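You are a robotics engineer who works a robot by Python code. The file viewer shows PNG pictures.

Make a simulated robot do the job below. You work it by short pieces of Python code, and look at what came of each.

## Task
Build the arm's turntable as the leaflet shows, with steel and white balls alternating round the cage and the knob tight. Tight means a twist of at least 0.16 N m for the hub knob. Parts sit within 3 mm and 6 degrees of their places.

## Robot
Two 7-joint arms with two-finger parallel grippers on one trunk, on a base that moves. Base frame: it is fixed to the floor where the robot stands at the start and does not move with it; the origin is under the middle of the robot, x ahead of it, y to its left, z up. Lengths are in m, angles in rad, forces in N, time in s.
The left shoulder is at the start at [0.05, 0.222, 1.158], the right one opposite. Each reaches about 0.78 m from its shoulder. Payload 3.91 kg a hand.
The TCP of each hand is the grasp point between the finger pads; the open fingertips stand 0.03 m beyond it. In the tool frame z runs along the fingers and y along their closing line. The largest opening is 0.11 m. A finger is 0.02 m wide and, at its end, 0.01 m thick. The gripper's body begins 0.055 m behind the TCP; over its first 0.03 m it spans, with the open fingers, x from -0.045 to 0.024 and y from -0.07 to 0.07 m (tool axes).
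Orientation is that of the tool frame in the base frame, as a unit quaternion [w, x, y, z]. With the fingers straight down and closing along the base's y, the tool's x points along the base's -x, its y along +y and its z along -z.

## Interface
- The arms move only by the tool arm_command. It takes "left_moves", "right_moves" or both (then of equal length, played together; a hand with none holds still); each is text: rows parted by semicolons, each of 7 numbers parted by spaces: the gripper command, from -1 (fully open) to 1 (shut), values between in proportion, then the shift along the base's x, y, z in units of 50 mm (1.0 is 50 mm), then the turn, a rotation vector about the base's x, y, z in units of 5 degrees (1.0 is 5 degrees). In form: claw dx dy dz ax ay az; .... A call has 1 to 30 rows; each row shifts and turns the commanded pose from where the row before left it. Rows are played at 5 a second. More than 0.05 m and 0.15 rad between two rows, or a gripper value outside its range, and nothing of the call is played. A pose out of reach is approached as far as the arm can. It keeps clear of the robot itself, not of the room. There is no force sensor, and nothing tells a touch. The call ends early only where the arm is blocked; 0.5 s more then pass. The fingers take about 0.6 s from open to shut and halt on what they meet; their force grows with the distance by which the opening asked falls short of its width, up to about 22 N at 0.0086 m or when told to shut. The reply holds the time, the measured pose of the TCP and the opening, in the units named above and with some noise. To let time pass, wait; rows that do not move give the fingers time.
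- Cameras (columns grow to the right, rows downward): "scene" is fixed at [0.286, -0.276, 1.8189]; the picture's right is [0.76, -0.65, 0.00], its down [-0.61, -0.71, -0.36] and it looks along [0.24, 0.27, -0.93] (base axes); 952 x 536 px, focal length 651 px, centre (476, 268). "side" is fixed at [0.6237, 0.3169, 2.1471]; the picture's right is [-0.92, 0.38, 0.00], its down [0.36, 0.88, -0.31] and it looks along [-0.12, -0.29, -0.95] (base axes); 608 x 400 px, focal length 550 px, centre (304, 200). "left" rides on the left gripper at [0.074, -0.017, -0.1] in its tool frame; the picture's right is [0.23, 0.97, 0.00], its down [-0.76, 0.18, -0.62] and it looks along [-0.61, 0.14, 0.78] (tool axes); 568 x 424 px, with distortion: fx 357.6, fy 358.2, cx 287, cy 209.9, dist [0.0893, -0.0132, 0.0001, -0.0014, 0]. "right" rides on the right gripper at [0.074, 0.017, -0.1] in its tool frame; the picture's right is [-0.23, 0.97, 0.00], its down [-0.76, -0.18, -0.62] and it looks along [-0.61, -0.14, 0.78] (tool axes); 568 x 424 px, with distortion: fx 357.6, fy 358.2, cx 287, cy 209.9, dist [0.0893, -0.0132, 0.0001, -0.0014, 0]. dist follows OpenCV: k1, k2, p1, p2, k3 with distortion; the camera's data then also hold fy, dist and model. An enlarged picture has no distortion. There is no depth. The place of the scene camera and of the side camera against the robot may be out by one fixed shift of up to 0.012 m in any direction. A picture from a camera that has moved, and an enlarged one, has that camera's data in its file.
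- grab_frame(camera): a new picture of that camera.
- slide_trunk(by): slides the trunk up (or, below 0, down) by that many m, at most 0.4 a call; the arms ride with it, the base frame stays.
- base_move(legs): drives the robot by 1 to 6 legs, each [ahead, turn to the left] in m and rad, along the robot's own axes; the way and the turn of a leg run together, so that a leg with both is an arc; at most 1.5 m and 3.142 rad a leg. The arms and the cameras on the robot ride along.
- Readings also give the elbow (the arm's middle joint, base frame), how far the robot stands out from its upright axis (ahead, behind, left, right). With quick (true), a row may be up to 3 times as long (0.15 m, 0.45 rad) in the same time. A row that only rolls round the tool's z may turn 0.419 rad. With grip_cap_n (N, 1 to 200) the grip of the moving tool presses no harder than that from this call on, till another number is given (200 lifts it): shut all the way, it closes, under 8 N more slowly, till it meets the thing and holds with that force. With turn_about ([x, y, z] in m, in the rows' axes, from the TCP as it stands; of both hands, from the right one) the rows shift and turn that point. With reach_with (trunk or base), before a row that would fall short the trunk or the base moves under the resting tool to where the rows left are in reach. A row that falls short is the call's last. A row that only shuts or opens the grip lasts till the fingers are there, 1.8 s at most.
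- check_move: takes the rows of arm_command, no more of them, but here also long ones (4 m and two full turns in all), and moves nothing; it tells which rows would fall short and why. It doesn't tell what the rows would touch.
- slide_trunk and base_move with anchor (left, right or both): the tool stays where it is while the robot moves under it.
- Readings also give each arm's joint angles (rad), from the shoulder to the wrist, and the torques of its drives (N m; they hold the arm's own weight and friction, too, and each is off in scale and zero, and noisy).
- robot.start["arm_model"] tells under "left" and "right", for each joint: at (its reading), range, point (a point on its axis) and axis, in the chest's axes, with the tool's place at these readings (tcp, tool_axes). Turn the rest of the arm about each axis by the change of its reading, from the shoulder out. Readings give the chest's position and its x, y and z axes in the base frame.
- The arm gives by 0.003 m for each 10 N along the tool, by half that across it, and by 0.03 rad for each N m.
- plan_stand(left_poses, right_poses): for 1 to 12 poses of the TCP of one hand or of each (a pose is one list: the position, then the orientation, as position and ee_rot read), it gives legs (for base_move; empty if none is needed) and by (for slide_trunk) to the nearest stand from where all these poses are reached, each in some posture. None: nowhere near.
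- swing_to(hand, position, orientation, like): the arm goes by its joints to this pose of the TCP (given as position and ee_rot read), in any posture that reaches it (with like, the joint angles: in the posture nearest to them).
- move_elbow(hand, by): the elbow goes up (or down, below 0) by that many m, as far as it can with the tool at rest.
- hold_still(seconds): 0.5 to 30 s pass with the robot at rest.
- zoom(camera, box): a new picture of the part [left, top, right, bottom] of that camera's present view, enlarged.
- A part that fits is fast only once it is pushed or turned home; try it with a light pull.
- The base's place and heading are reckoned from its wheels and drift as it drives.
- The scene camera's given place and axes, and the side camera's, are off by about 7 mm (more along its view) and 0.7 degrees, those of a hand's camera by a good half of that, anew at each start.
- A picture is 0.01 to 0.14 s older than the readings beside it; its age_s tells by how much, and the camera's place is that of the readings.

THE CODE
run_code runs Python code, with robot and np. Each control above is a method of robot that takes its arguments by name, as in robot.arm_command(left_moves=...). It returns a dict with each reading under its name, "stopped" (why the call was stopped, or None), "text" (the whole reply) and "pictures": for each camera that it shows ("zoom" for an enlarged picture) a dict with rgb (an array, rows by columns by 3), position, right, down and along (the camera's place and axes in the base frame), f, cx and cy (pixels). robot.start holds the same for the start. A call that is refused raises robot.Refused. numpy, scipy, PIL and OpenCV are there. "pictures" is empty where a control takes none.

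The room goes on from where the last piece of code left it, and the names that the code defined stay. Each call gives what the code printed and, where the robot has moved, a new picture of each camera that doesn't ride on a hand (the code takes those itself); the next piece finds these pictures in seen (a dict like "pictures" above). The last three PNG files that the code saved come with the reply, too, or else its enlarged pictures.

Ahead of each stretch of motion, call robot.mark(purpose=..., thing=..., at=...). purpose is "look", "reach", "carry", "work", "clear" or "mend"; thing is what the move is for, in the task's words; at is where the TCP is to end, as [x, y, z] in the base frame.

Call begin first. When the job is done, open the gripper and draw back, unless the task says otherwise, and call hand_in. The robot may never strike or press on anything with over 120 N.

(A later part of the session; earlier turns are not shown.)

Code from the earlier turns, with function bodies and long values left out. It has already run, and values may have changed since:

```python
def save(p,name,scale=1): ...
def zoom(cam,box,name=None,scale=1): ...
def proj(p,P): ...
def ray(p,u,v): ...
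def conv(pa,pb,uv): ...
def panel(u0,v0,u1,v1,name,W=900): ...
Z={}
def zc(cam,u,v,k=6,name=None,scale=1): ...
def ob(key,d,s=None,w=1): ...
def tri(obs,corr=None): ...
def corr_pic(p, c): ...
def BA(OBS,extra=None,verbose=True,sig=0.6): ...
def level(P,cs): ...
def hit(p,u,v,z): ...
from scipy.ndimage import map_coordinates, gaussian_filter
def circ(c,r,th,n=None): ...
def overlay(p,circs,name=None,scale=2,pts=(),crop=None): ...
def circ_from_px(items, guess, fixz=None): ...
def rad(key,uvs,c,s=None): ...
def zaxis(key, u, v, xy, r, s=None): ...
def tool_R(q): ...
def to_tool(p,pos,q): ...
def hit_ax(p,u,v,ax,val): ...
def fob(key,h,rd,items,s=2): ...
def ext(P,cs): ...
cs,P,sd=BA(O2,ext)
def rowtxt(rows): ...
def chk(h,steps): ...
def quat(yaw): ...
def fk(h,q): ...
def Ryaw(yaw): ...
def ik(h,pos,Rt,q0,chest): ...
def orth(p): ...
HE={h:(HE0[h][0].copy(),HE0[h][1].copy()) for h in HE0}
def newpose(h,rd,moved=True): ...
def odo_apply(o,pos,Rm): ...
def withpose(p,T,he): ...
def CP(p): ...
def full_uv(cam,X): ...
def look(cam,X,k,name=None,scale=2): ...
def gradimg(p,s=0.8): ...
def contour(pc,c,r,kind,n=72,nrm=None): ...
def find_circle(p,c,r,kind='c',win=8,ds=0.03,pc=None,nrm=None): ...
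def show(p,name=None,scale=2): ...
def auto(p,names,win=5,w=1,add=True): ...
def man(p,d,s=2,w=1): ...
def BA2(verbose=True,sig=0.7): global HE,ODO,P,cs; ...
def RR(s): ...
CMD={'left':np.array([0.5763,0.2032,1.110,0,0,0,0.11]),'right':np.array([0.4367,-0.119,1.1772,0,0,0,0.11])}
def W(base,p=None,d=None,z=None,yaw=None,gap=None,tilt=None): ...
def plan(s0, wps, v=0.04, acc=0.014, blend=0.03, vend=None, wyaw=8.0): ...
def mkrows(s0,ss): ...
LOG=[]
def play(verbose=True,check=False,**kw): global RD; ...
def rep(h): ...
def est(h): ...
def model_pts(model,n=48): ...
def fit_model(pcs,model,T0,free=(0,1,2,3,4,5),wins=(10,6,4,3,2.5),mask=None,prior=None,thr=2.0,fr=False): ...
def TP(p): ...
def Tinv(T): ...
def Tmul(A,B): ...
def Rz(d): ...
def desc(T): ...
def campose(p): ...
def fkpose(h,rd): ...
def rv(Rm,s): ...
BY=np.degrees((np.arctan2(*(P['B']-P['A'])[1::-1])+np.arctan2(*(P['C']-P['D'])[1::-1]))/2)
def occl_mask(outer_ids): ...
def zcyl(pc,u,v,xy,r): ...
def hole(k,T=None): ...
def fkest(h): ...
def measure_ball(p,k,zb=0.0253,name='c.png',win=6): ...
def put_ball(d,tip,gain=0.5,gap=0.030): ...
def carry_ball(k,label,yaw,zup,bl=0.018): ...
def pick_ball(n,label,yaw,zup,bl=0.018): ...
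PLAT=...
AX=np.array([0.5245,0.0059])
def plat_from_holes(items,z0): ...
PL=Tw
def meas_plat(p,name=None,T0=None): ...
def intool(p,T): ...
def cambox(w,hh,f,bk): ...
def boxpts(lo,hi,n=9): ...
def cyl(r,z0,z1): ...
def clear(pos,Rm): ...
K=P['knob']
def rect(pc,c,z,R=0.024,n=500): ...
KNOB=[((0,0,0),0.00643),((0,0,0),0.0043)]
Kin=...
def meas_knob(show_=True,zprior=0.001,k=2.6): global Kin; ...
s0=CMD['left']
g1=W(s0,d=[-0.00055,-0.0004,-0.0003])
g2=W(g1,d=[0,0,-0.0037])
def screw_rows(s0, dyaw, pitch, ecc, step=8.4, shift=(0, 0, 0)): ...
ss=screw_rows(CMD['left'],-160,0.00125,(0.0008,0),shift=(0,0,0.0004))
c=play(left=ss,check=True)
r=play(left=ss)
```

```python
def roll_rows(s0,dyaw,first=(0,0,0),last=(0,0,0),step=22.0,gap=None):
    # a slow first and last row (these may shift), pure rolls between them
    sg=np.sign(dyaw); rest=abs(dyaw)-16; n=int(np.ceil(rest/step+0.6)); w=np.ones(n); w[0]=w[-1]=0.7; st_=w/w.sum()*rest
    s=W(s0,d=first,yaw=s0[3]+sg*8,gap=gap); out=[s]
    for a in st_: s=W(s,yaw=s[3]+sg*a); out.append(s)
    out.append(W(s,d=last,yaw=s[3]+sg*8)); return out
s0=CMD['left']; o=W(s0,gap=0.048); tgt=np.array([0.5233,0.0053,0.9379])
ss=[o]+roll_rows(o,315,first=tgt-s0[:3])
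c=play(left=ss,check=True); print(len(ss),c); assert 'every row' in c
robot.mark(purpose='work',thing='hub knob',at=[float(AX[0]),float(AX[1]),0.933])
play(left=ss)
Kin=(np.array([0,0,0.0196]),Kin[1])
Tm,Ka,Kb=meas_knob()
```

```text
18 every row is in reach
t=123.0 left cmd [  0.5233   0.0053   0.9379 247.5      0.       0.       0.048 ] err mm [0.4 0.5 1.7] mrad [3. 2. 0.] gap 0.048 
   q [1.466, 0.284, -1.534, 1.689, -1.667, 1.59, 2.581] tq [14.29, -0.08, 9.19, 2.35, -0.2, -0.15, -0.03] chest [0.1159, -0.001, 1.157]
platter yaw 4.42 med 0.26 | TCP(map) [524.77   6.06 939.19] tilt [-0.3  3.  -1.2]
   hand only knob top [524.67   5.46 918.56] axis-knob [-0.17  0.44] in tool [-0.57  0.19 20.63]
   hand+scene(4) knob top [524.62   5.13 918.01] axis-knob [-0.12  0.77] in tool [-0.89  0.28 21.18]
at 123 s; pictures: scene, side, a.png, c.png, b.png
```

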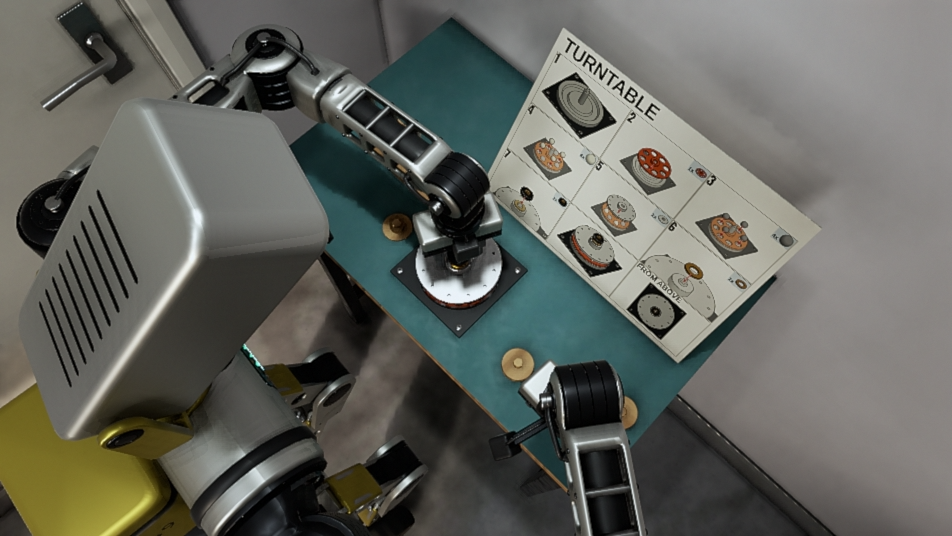

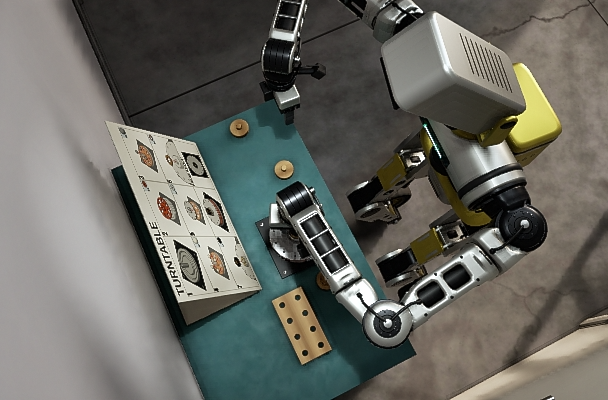

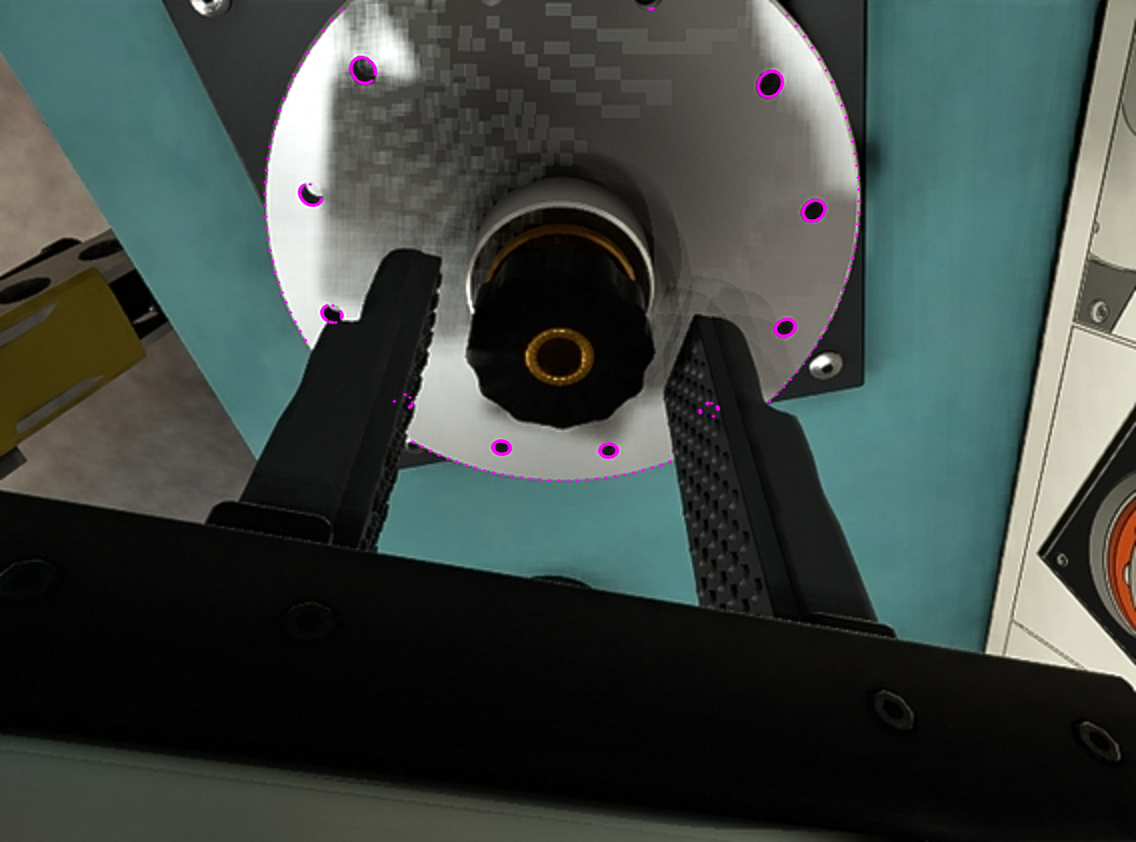

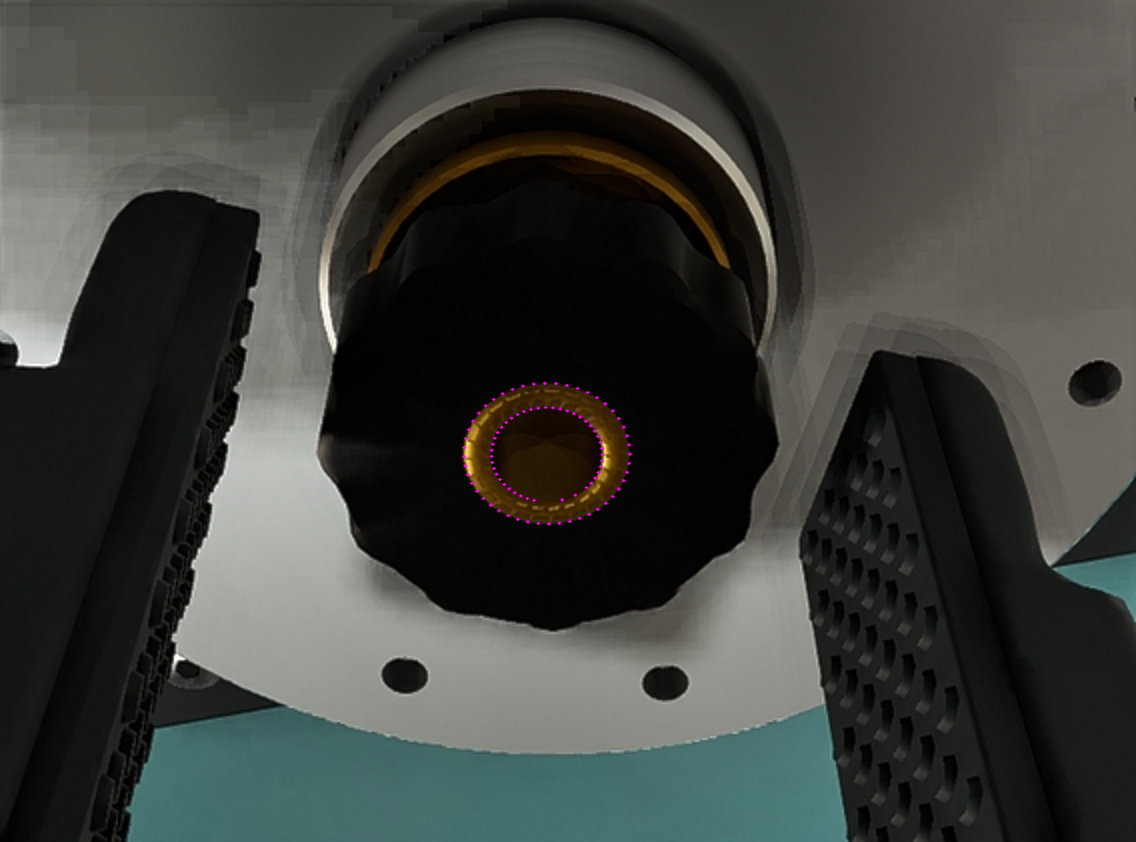

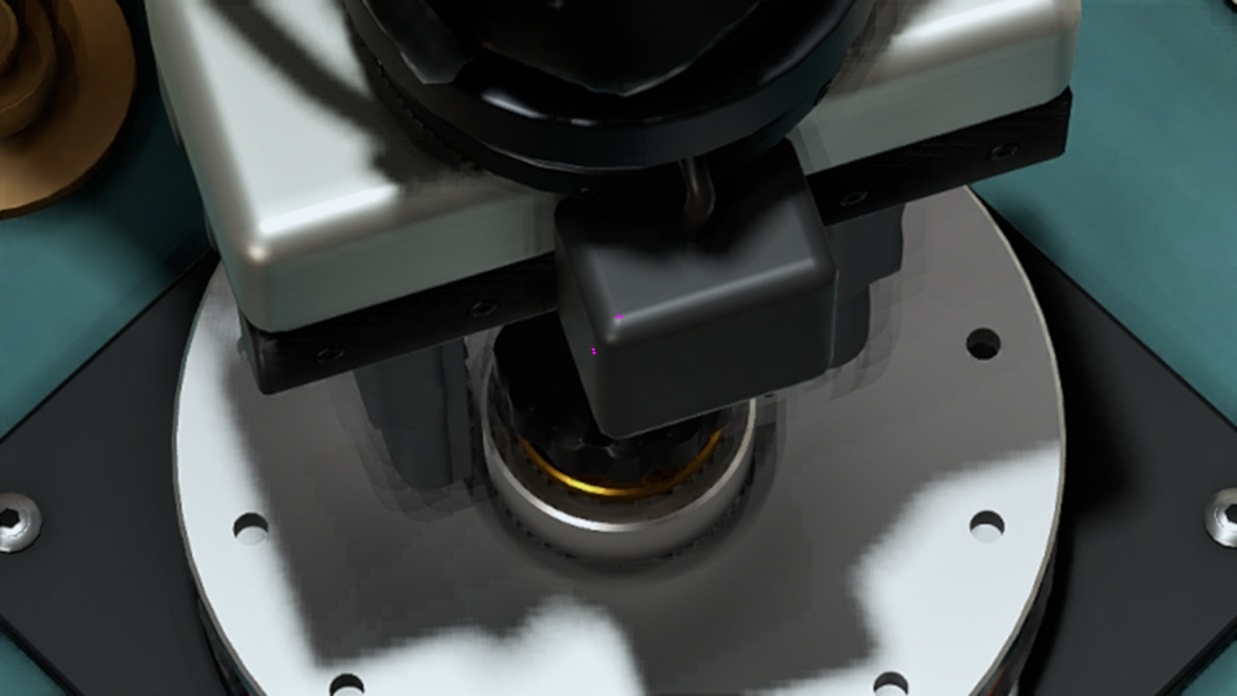

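```python
KA=np.array([0.52472,0.0055])
def knob_h(name='c.png'):
    Z['l7']=look('left',np.r_[AX,0.90],1.05); Tk,Tp,pw,info=meas_plat(Z['l7'])
    Tm=(Tk[0]+(PL[0]-Tp[0]),Tk[1]); p=look('left',Tm[0]-[0,0,0.025],2.6); pl_=withpose(p,Tm,HE['left'])
    Kx,i1=fit_model([pl_],KNOB,(np.r_[KA,Tm[0][2]-0.02],np.eye(3)),free=(0,1,2),wins=(10,6,3,2),prior=np.array([.0001,.0001,.003,1,1,1]))
    print('platter yaw %.2f'%np.degrees(np.arctan2(Tp[1][1,0],Tp[1][0,0])),'TCP',(Tm[0]*1000).round(2),'TCP-cmd',((Tm[0]-CMD['left'][:3])*1000).round(2),'knob top',(Kx[0]*1000).round(2),'in tool',(Tm[1].T@(Kx[0]-Tm[0])*1000).round(2),i1['med'])
    if name: show(pl_,name)
    return Tm,Kx
s0=CMD['left']; g=W(s0,d=[-0.0001,-0.0004,-0.001]); c_=W(g,gap=0.0)
ss=[g,c_]+roll_rows(c_,-315,first=(0,0,-0.0007),last=(0,0,-0.0006),step=20)
c=play(left=ss,check=True); print(len(ss),c); assert 'every row' in c
play(left=ss)
Tm,Kx=knob_h()
```

```text
20 every row is in reach
t=127.6 left cmd [  0.5232   0.0049   0.9356 -67.5      0.       0.       0.    ] err mm [0.3 0.7 4.4] mrad [ 2.  3. -8.] gap 0.035 
   q [1.538, 0.283, -1.634, 1.686, -1.607, 1.504, -2.92] tq [13.7, -1.67, 8.63, 1.01, -0.21, -0.33, -0.15] chest [0.1153, 0.0001, 1.1602]
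platter yaw 4.53 TCP [524.8    5.83 938.1 ] TCP-cmd [1.6  0.93 2.5 ] knob top [524.85   5.43 917.68] in tool [-0.42 -0.05 20.42] 0.24
at 128 s; pictures: scene, side, c.png
```

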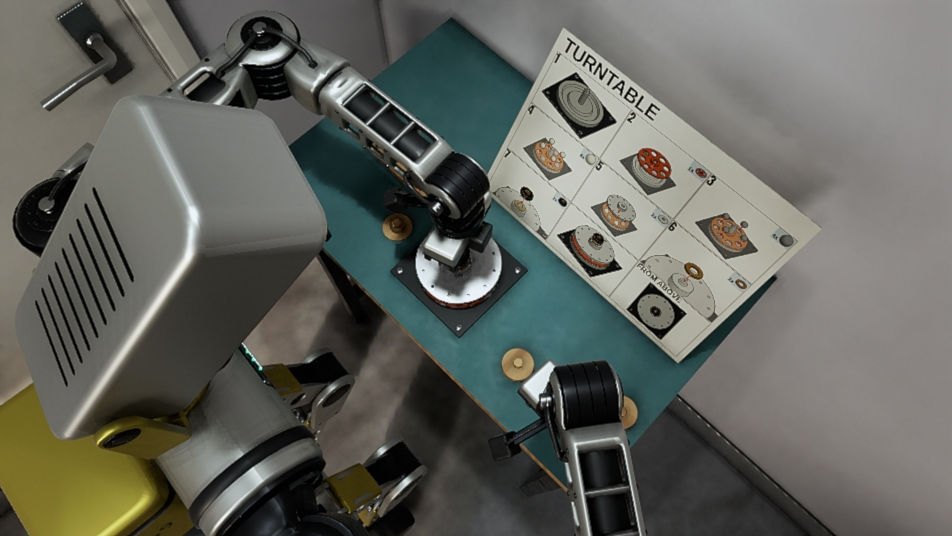

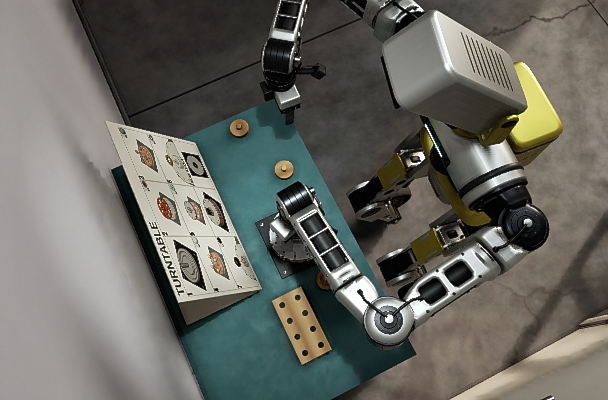

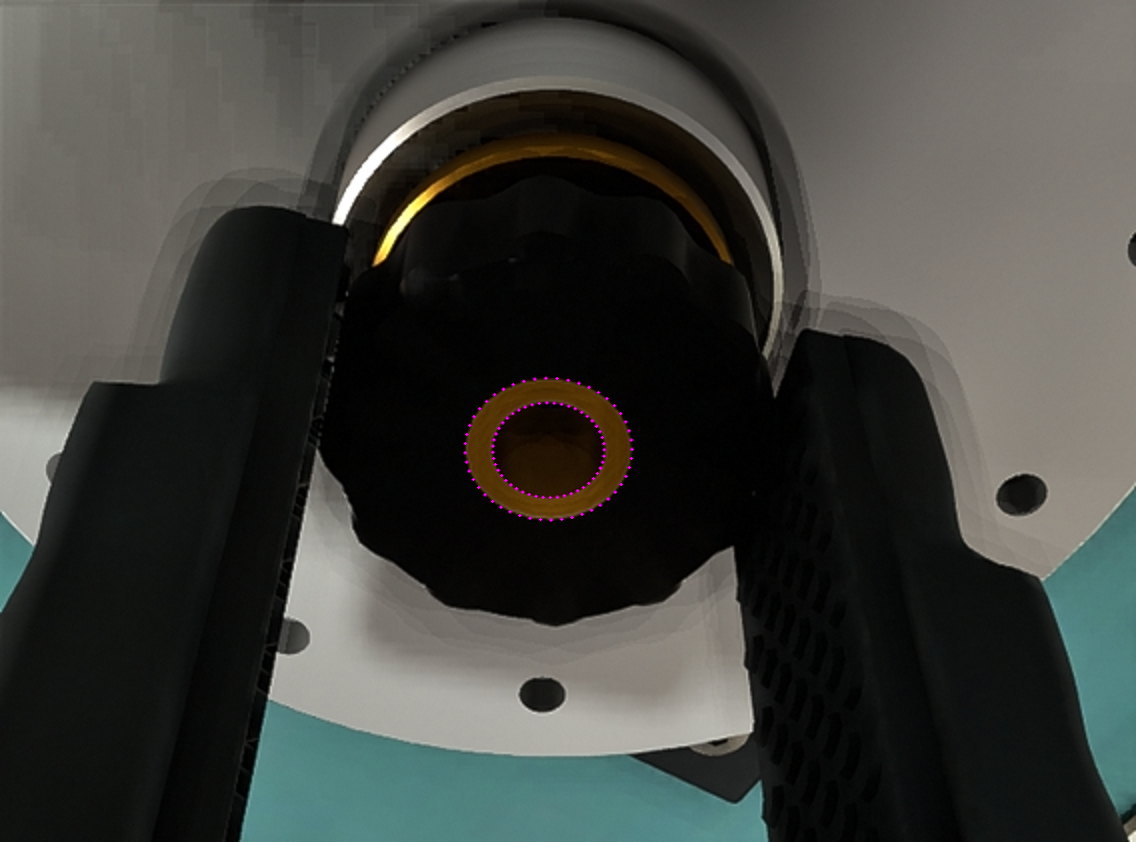

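```python
p=look('left',Tm[0]-[0,0,0.025],2.6); pl_=withpose(p,Tm,HE['left'])
print('knob bottom edge',zcyl(pl_,545/2,177/2,Kx[0][:2],0.018),'top edge',zcyl(pl_,545/2,233/2,Kx[0][:2],0.018),'far top',zcyl(pl_,555/2,625/2,Kx[0][:2],0.018),'washer top edge',zcyl(pl_,545/2,158/2,np.array([0.5250,0.0059]),0.0154))
def stroke(dy,ztop,back=330,cap=None,step=20):
    s0=CMD['left']; o=W(s0,gap=0.048); tgt=np.array([0.5232,0.0050,ztop+0.0196-0.0009])
    ss=[o]+roll_rows(o,back,first=tgt-s0[:3]); c_=W(ss[-1],gap=0.0)
    feed=0.00125*dy/360
    if cap is None:
        ss+=[ss[-1],c_]+roll_rows(c_,dy,first=(0,0,feed*0.5),last=(0,0,feed*0.3),step=step)
        play(left=ss[:len(ss)-len(roll_rows(c_,dy,step=step))]); play(left=ss[len(ss)-len(roll_rows(c_,dy,step=step)):])
    else:
        play(left=ss+[ss[-1],c_],grip_cap_n=cap); play(left=roll_rows(c_,dy,first=(0,0,feed*0.5),last=(0,0,feed*0.3),step=step))
stroke(-330,0.9176)
Tm,Kx=knob_h()
```

```text
knob bottom edge [0.9078, 0.828] top edge [0.9172, 0.8431] far top [0.9628, 0.9163] washer top edge [0.899, 0.8291]
t=132.7 left cmd [  0.5232   0.005    0.9363 262.5      0.       0.       0.    ] err mm [1.6 0.5 2.4] mrad [ 0.  0. -1.] gap 0.0347 
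   q [1.461, 0.284, -1.534, 1.689, -1.674, 1.588, 2.843] tq [14.1, -1.1, 9.34, 2.36, 0.06, 0.08, -0.17] chest [0.117, -0.0004, 1.1565]
t=136.8 left cmd [  0.5232   0.005    0.9354 -67.5      0.       0.       0.    ] err mm [ 1.  -0.4  1.8] mrad [-4.  1. -4.] gap 0.0347 
   q [1.532, 0.284, -1.634, 1.689, -1.614, 1.499, -2.915] tq [13.83, -2.52, 9.1, 2.41, 0.54, -0.03, -0.13] chest [0.1162, 0.0002, 1.1614]
platter yaw 4.58 TCP [525.03   5.33 936.58] TCP-cmd [1.83 0.33 1.2 ] knob top [524.85   5.48 916.61] in tool [ 0.25 -0.04 19.97] 0.24
at 137 s; pictures: scene, side, c.png
```

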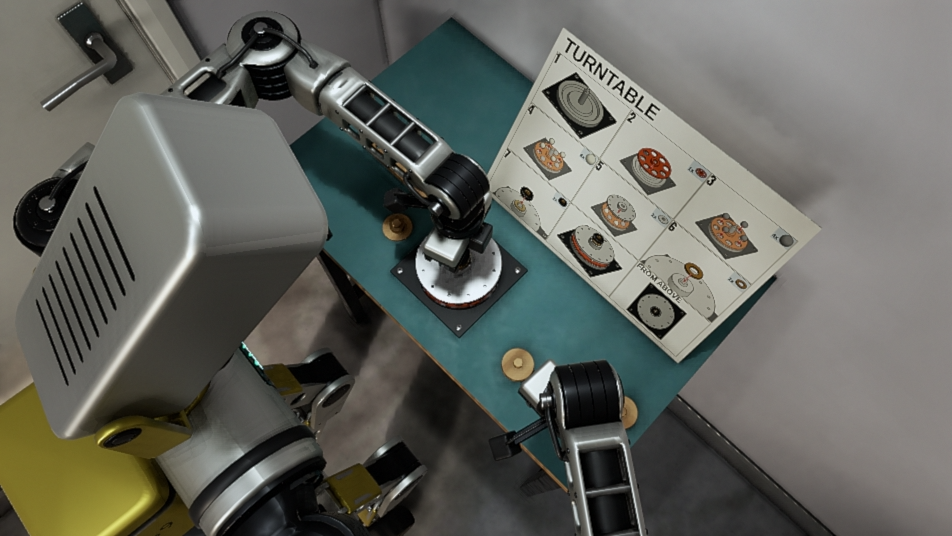

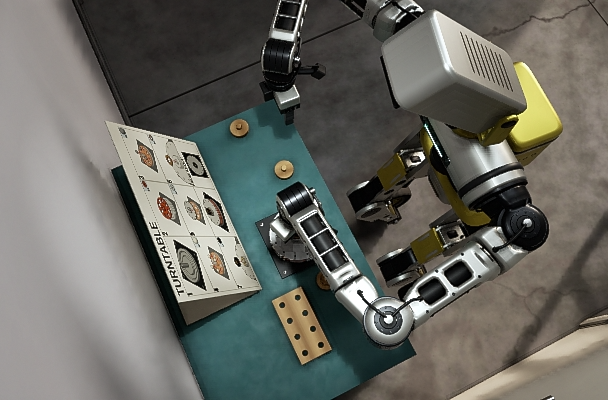

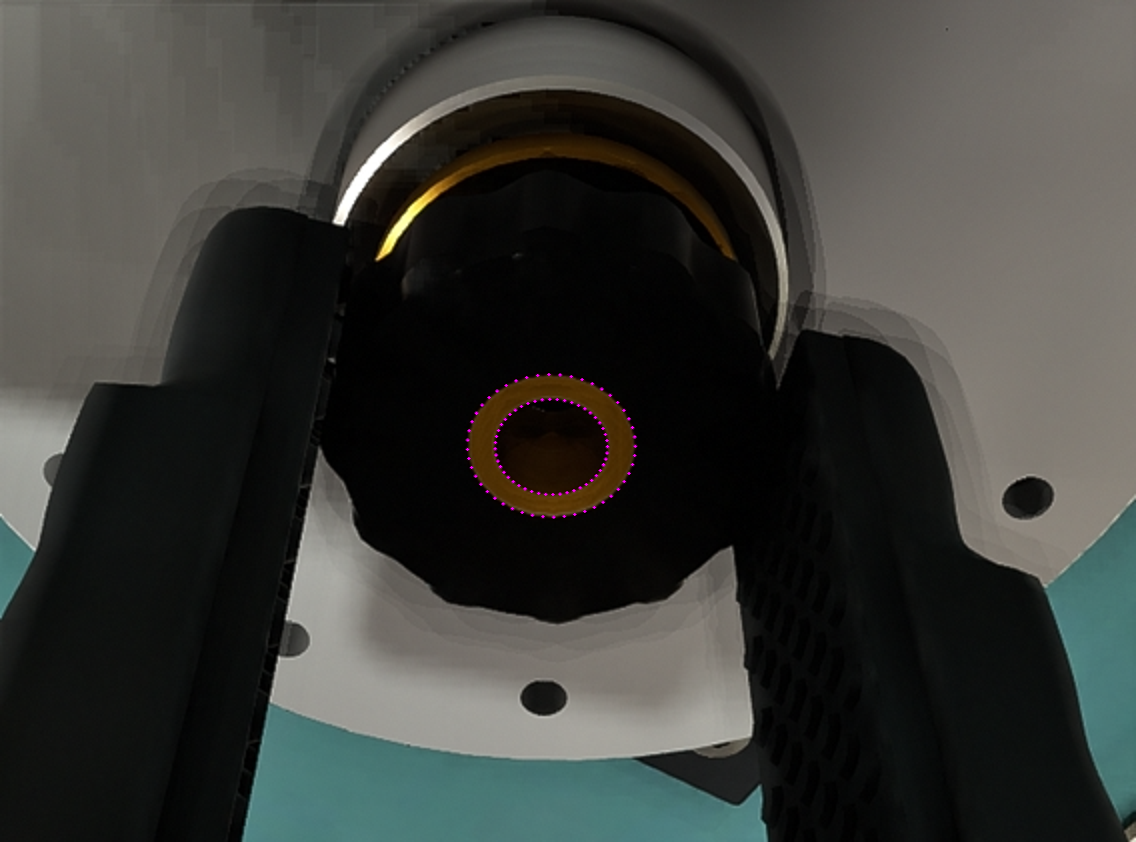

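```python
stroke(-330,0.9166,cap=9)
Tm,Kx=knob_h()
tq=[l[1]['left_joint torques'][6] for l in LOG]; print('j7 free',np.mean(tq[7:-12]),np.std(tq[7:-12]))
```

```text
t=141.9 left cmd [  0.5232   0.005    0.9353 262.5      0.       0.       0.    ] err mm [0.8 0.1 1.7] mrad [ 1. -2. -1.] gap 0.0354 
   q [1.456, 0.286, -1.534, 1.693, -1.681, 1.588, 2.845] tq [13.86, -1.13, 9.19, 1.81, -0.03, 0.12, -0.1] chest [0.1165, -0.0006, 1.156]
t=146.1 left cmd [  0.5232   0.005    0.9344 -67.5      0.       0.       0.    ] err mm [0.9 0.6 1.5] mrad [ 3.  1. -3.] gap 0.0356 
   q [1.532, 0.281, -1.641, 1.688, -1.62, 1.499, -2.909] tq [15.12, -1.46, 11.49, 2.16, 0.42, -0.32, -0.19] chest [0.1183, -0.0005, 1.1622]
platter yaw 4.43 TCP [524.59   5.63 935.13] TCP-cmd [1.39 0.63 0.74] knob top [524.75   5.38 915.32] in tool [-0.36 -0.   19.81] 0.24
j7 free -0.10947368421052632 0.041482232621553754
at 146 s; pictures: scene, side, c.png
```

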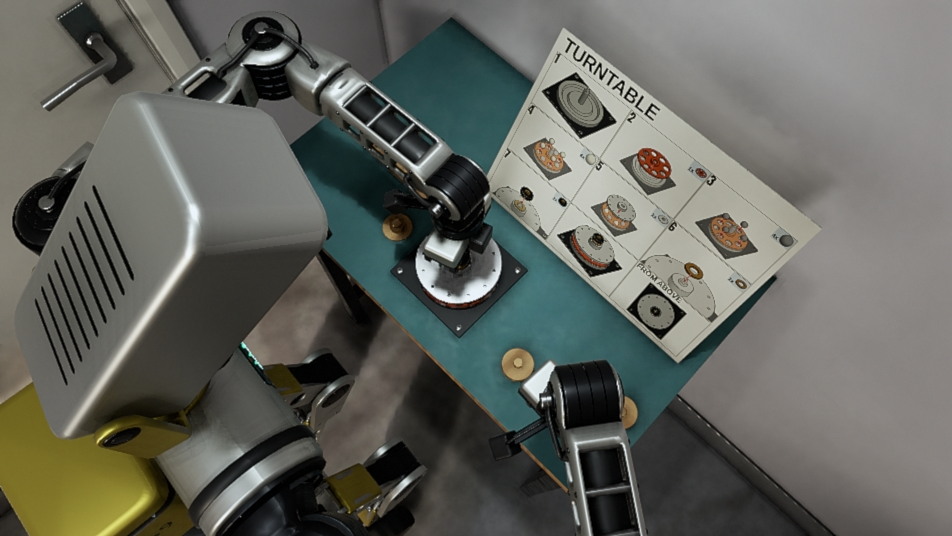

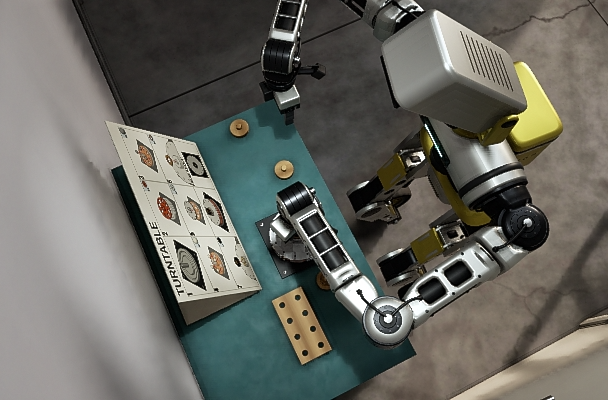

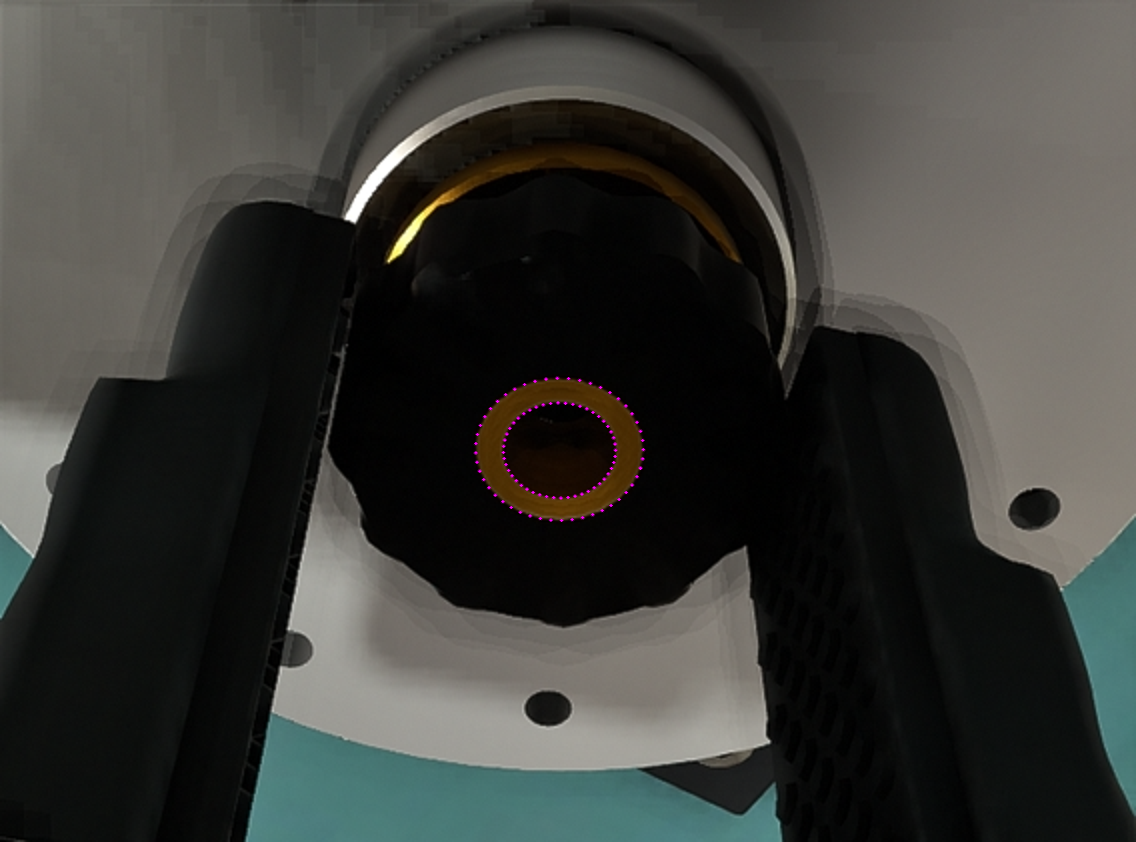

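```python
stroke(-330,0.9153,cap=9)
Tm,Kx=knob_h()
```

```text
t=151.6 left cmd [  0.5232   0.005    0.934  262.5      0.       0.       0.    ] err mm [0.9 0.2 1.8] mrad [-2. -1. -1.] gap 0.0354 
   q [1.435, 0.284, -1.525, 1.689, -1.7, 1.592, 2.843] tq [14.03, -1.29, 9.28, 2.46, 0.17, 0.06, -0.09] chest [0.1169, -0.0017, 1.1604]
t=155.8 left cmd [  0.5232   0.005    0.9331 -67.5      0.       0.       0.    ] err mm [0.3 1.5 2.7] mrad [2. 3. 2.] gap 0.0359 
   q [1.529, 0.281, -1.637, 1.686, -1.618, 1.503, -2.909] tq [14.06, -2.42, 9.68, 1.96, 0.27, -0.44, -0.34] chest [0.1169, -0.0014, 1.1604]
platter yaw 4.47 TCP [524.63   5.75 934.43] TCP-cmd [1.43 0.75 1.34] knob top [524.83   5.33 914.79] in tool [-0.56  0.03 19.63] 0.25
at 156 s; pictures: scene, side, c.png
```

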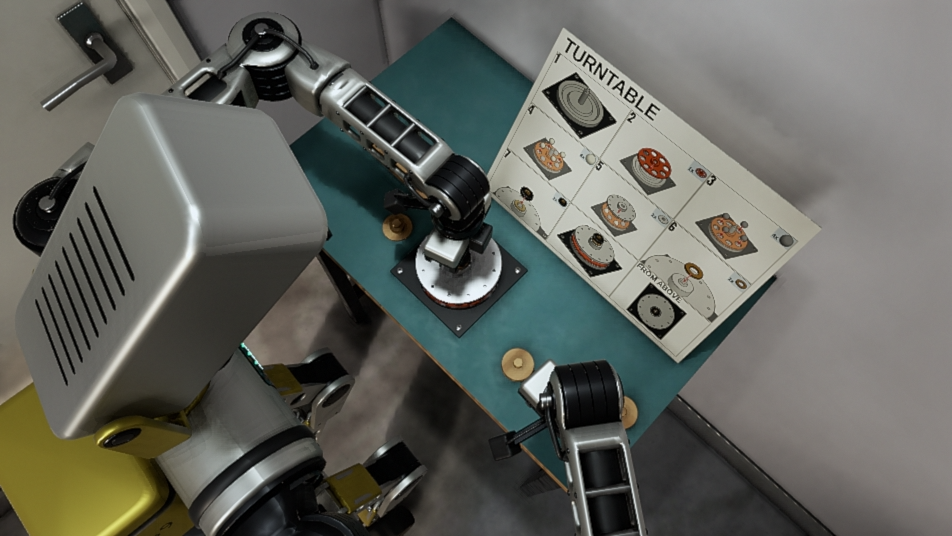

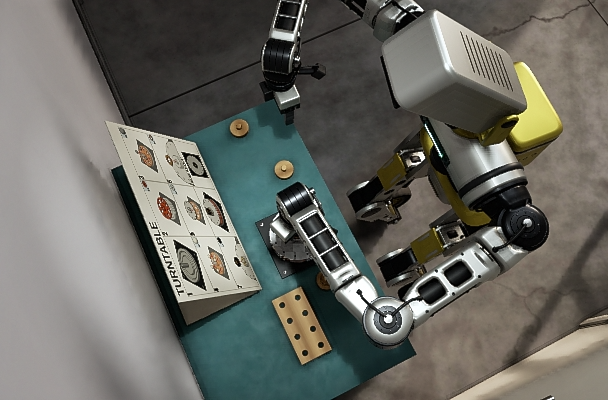

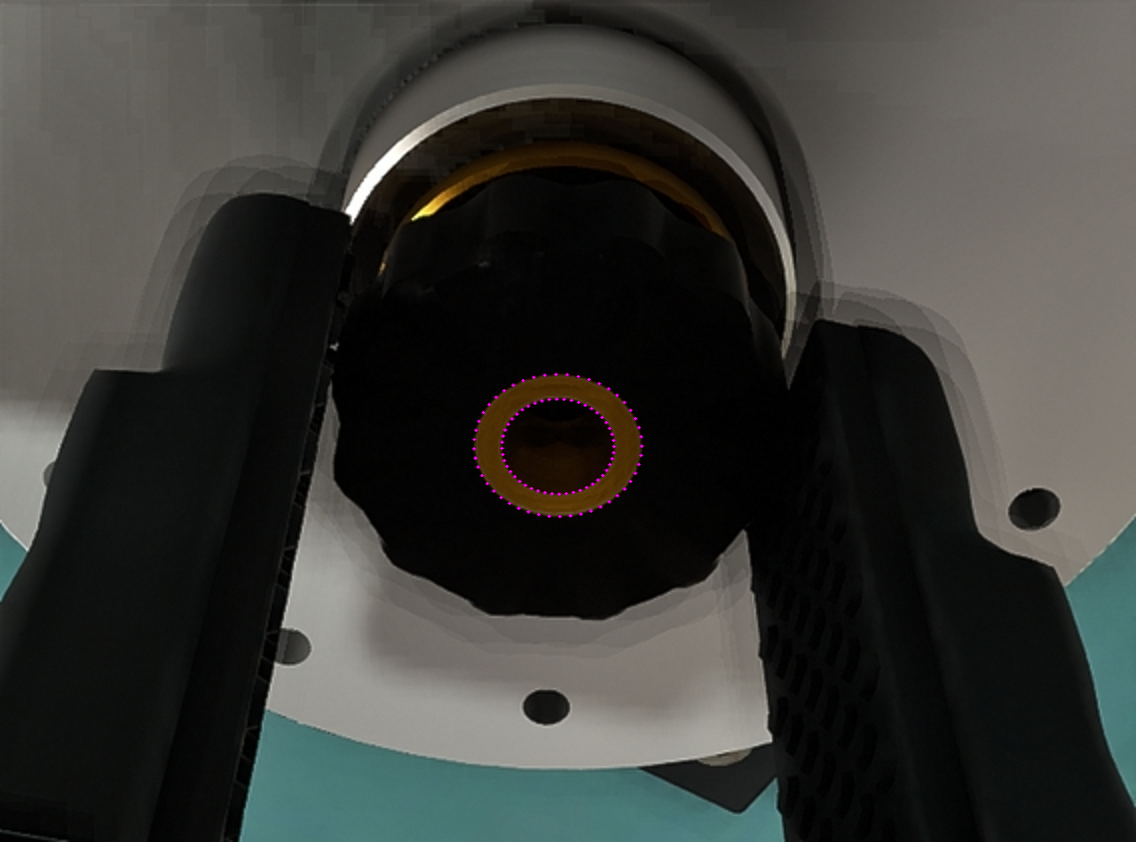

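```python
def lobe_phase():
    p=look('left',Tm[0]-[0,0,0.022],2.6); pl_=withpose(p,Tm,HE['left'])
    im=rect(pl_,Kx[0],Kx[0][2]-0.0014,R=0.022,n=440).astype(float).mean(2)
    th=np.radians(np.arange(0,360,1.)); rr=np.linspace(0.0155,0.020,46); out=[]
    dirv=(Kx[0]-pl_['position'])[:2]; a0=np.arctan2(dirv[1],dirv[0]); sel=np.abs((th-a0+np.pi)%(2*np.pi)-np.pi)<np.radians(45)
    for a in th[sel]:
        v=map_coordinates(im,[219.5-rr*np.sin(a)/0.0001,219.5+rr*np.cos(a)/0.0001],order=1); out.append(rr[np.argmax(np.gradient(v))])
    out=np.array(out)-np.mean(out); return np.degrees(np.angle((out*np.exp(12j*th[sel])).sum()))/12%30
ph0=lobe_phase()
s0=CMD['left']; o=W(s0,gap=0.046); b=W(o,yaw=s0[3]+48)
ss=[o]+[W(o,yaw=s0[3]+a) for a in(6,24,42,48)]+[W(b,gap=0.0)]
robot.mark(purpose='work',thing='hub knob',at=[float(AX[0]),float(AX[1]),0.934])
play(left=ss,grip_cap_n=15)
c_=CMD['left']
play(left=[W(c_,yaw=c_[3]-a) for a in(3,8,14,20,26,30)])
Tm,Kx=knob_h(); print('lobe phase',ph0,lobe_phase())
```

```text
t=158.1 left cmd [  0.5232   0.005    0.9331 -19.5      0.       0.       0.    ] err mm [0.4 1.3 2.9] mrad [ 2.  2. -1.] gap 0.0354 
   q [1.518, 0.281, -1.63, 1.686, -1.628, 1.504, -2.075] tq [14.4, -2.28, 9.39, 2.4, 0.26, -0.24, -0.09] chest [0.1171, 0.0008, 1.1629]
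t=159.7 left cmd [  0.5232   0.005    0.9331 -49.5      0.       0.       0.    ] err mm [ 0.9 -0.7  2.4] mrad [3. 3. 4.] gap 0.0353 
   q [1.524, 0.279, -1.637, 1.682, -1.623, 1.499, -2.594] tq [14.73, -0.95, 9.15, 2.15, -0.07, -0.05, -0.46] chest [0.1169, 0.0006, 1.1629]
platter yaw 4.37 TCP [525.08   5.14 934.62] TCP-cmd [1.88 0.14 1.54] knob top [524.78   5.42 914.84] in tool [ 0.36 -0.03 19.78] 0.25
lobe phase 18.189463143359127 18.167489201241786
at 160 s; pictures: scene, side, c.png
```

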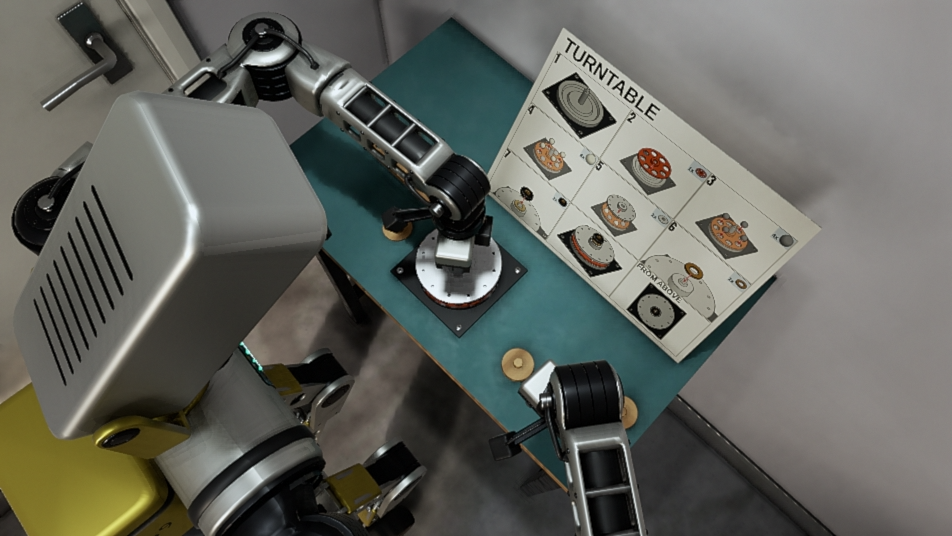

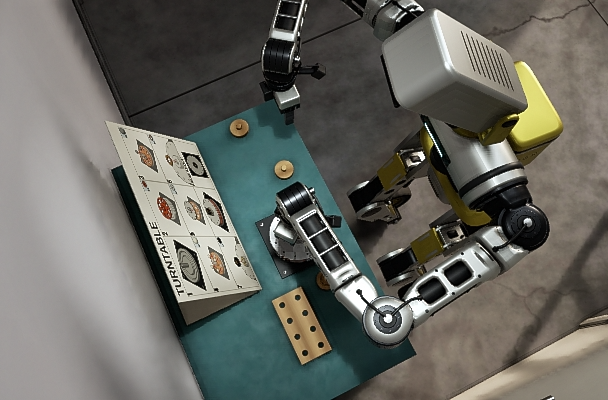

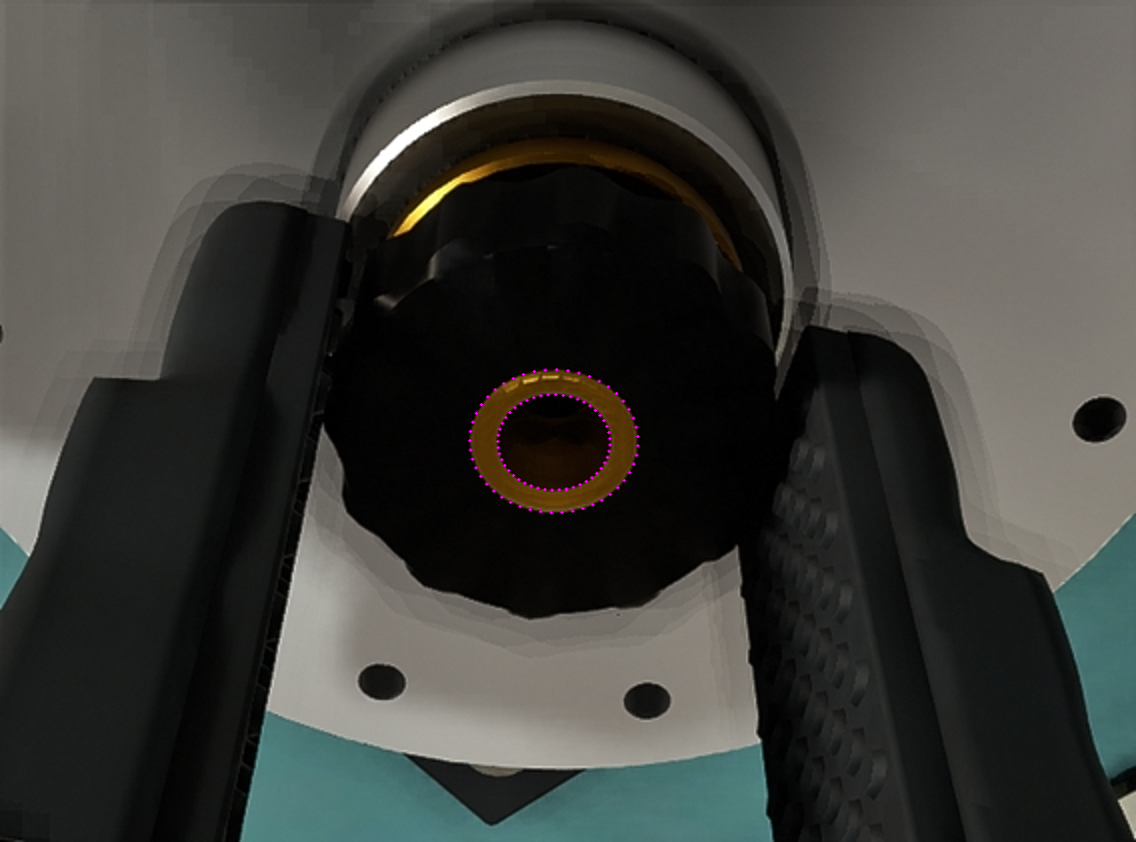

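```python
s0=CMD['left']; o=W(s0,gap=0.055); end=W(o,p=[0.45,0.21,1.02],yaw=0,gap=0.11)
ss=[o]+plan(o,[W(o,z=0.99,gap=0.07),end],v=[0.03,0.04],blend=0.025)
c=play(left=ss,check=True); print(c); assert 'every row' in c
robot.mark(purpose='clear',thing='hub knob',at=[0.45,0.21,1.02])
play(left=ss,grip_cap_n=200)
a=look('side',np.r_[AX,0.88],6); b=look('scene',np.r_[AX,0.88],5.5)
pa,pb=CP(a),CP(b)
Tw,info=fit_model([pa,pb],PLAT[1:],PL,wins=(3,2,2)); print('platter',desc(Tw),info['n'],info['med'],'base yaw',BY)
Kf,info=fit_model([pa,pb],KNOB,(np.r_[KA,0.9148],np.eye(3)),free=(0,1,2),wins=(4,3,2)); print('knob',desc(Kf),info['n'],info['med'])
save(a,'a.png',2); save(b,'b.png',1.5)
# table height from the tray's and the base's lower corners, for the knob's own height
print('table z',zcyl(CP(Z['l_ball']),320/2,351/2,P['t00'][:2],0),zcyl(CP(Z['s_ball']),715/1.5,583/1.5,P['t00'][:2],0),'knob top on the table',K[2])
p=look('right',np.r_[AX,0.88],2,'c.png')
```

```text
every row is in reach
t=163.0 left cmd [0.45 0.21 1.02 0.   0.   0.   0.11] err mm [ 0.2 -1.1  1.4] mrad [ 0. -2. -6.] gap 0.1099 
   q [1.693, 1.058, -1.511, 2.257, -1.422, 1.658, -1.937] tq [9.51, -1.94, 8.14, 0.48, 0.0, 0.05, -0.12] chest [0.1163, -0.0004, 1.161]
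platter pos [524.34   6.18 880.6 ] tilt(deg) [-0.21 -0.11] yaw 4.50 1270 0.49 base yaw 4.535810274147762
knob pos [524.39   5.55 915.31] tilt(deg) [0. 0.] yaw 0.00 123 0.52
table z [0.8402, 0.8402] [0.8401, 0.8401] knob top on the table 0.8553479374645069
at 163 s; pictures: scene, side, a.png, b.png, c.png
```

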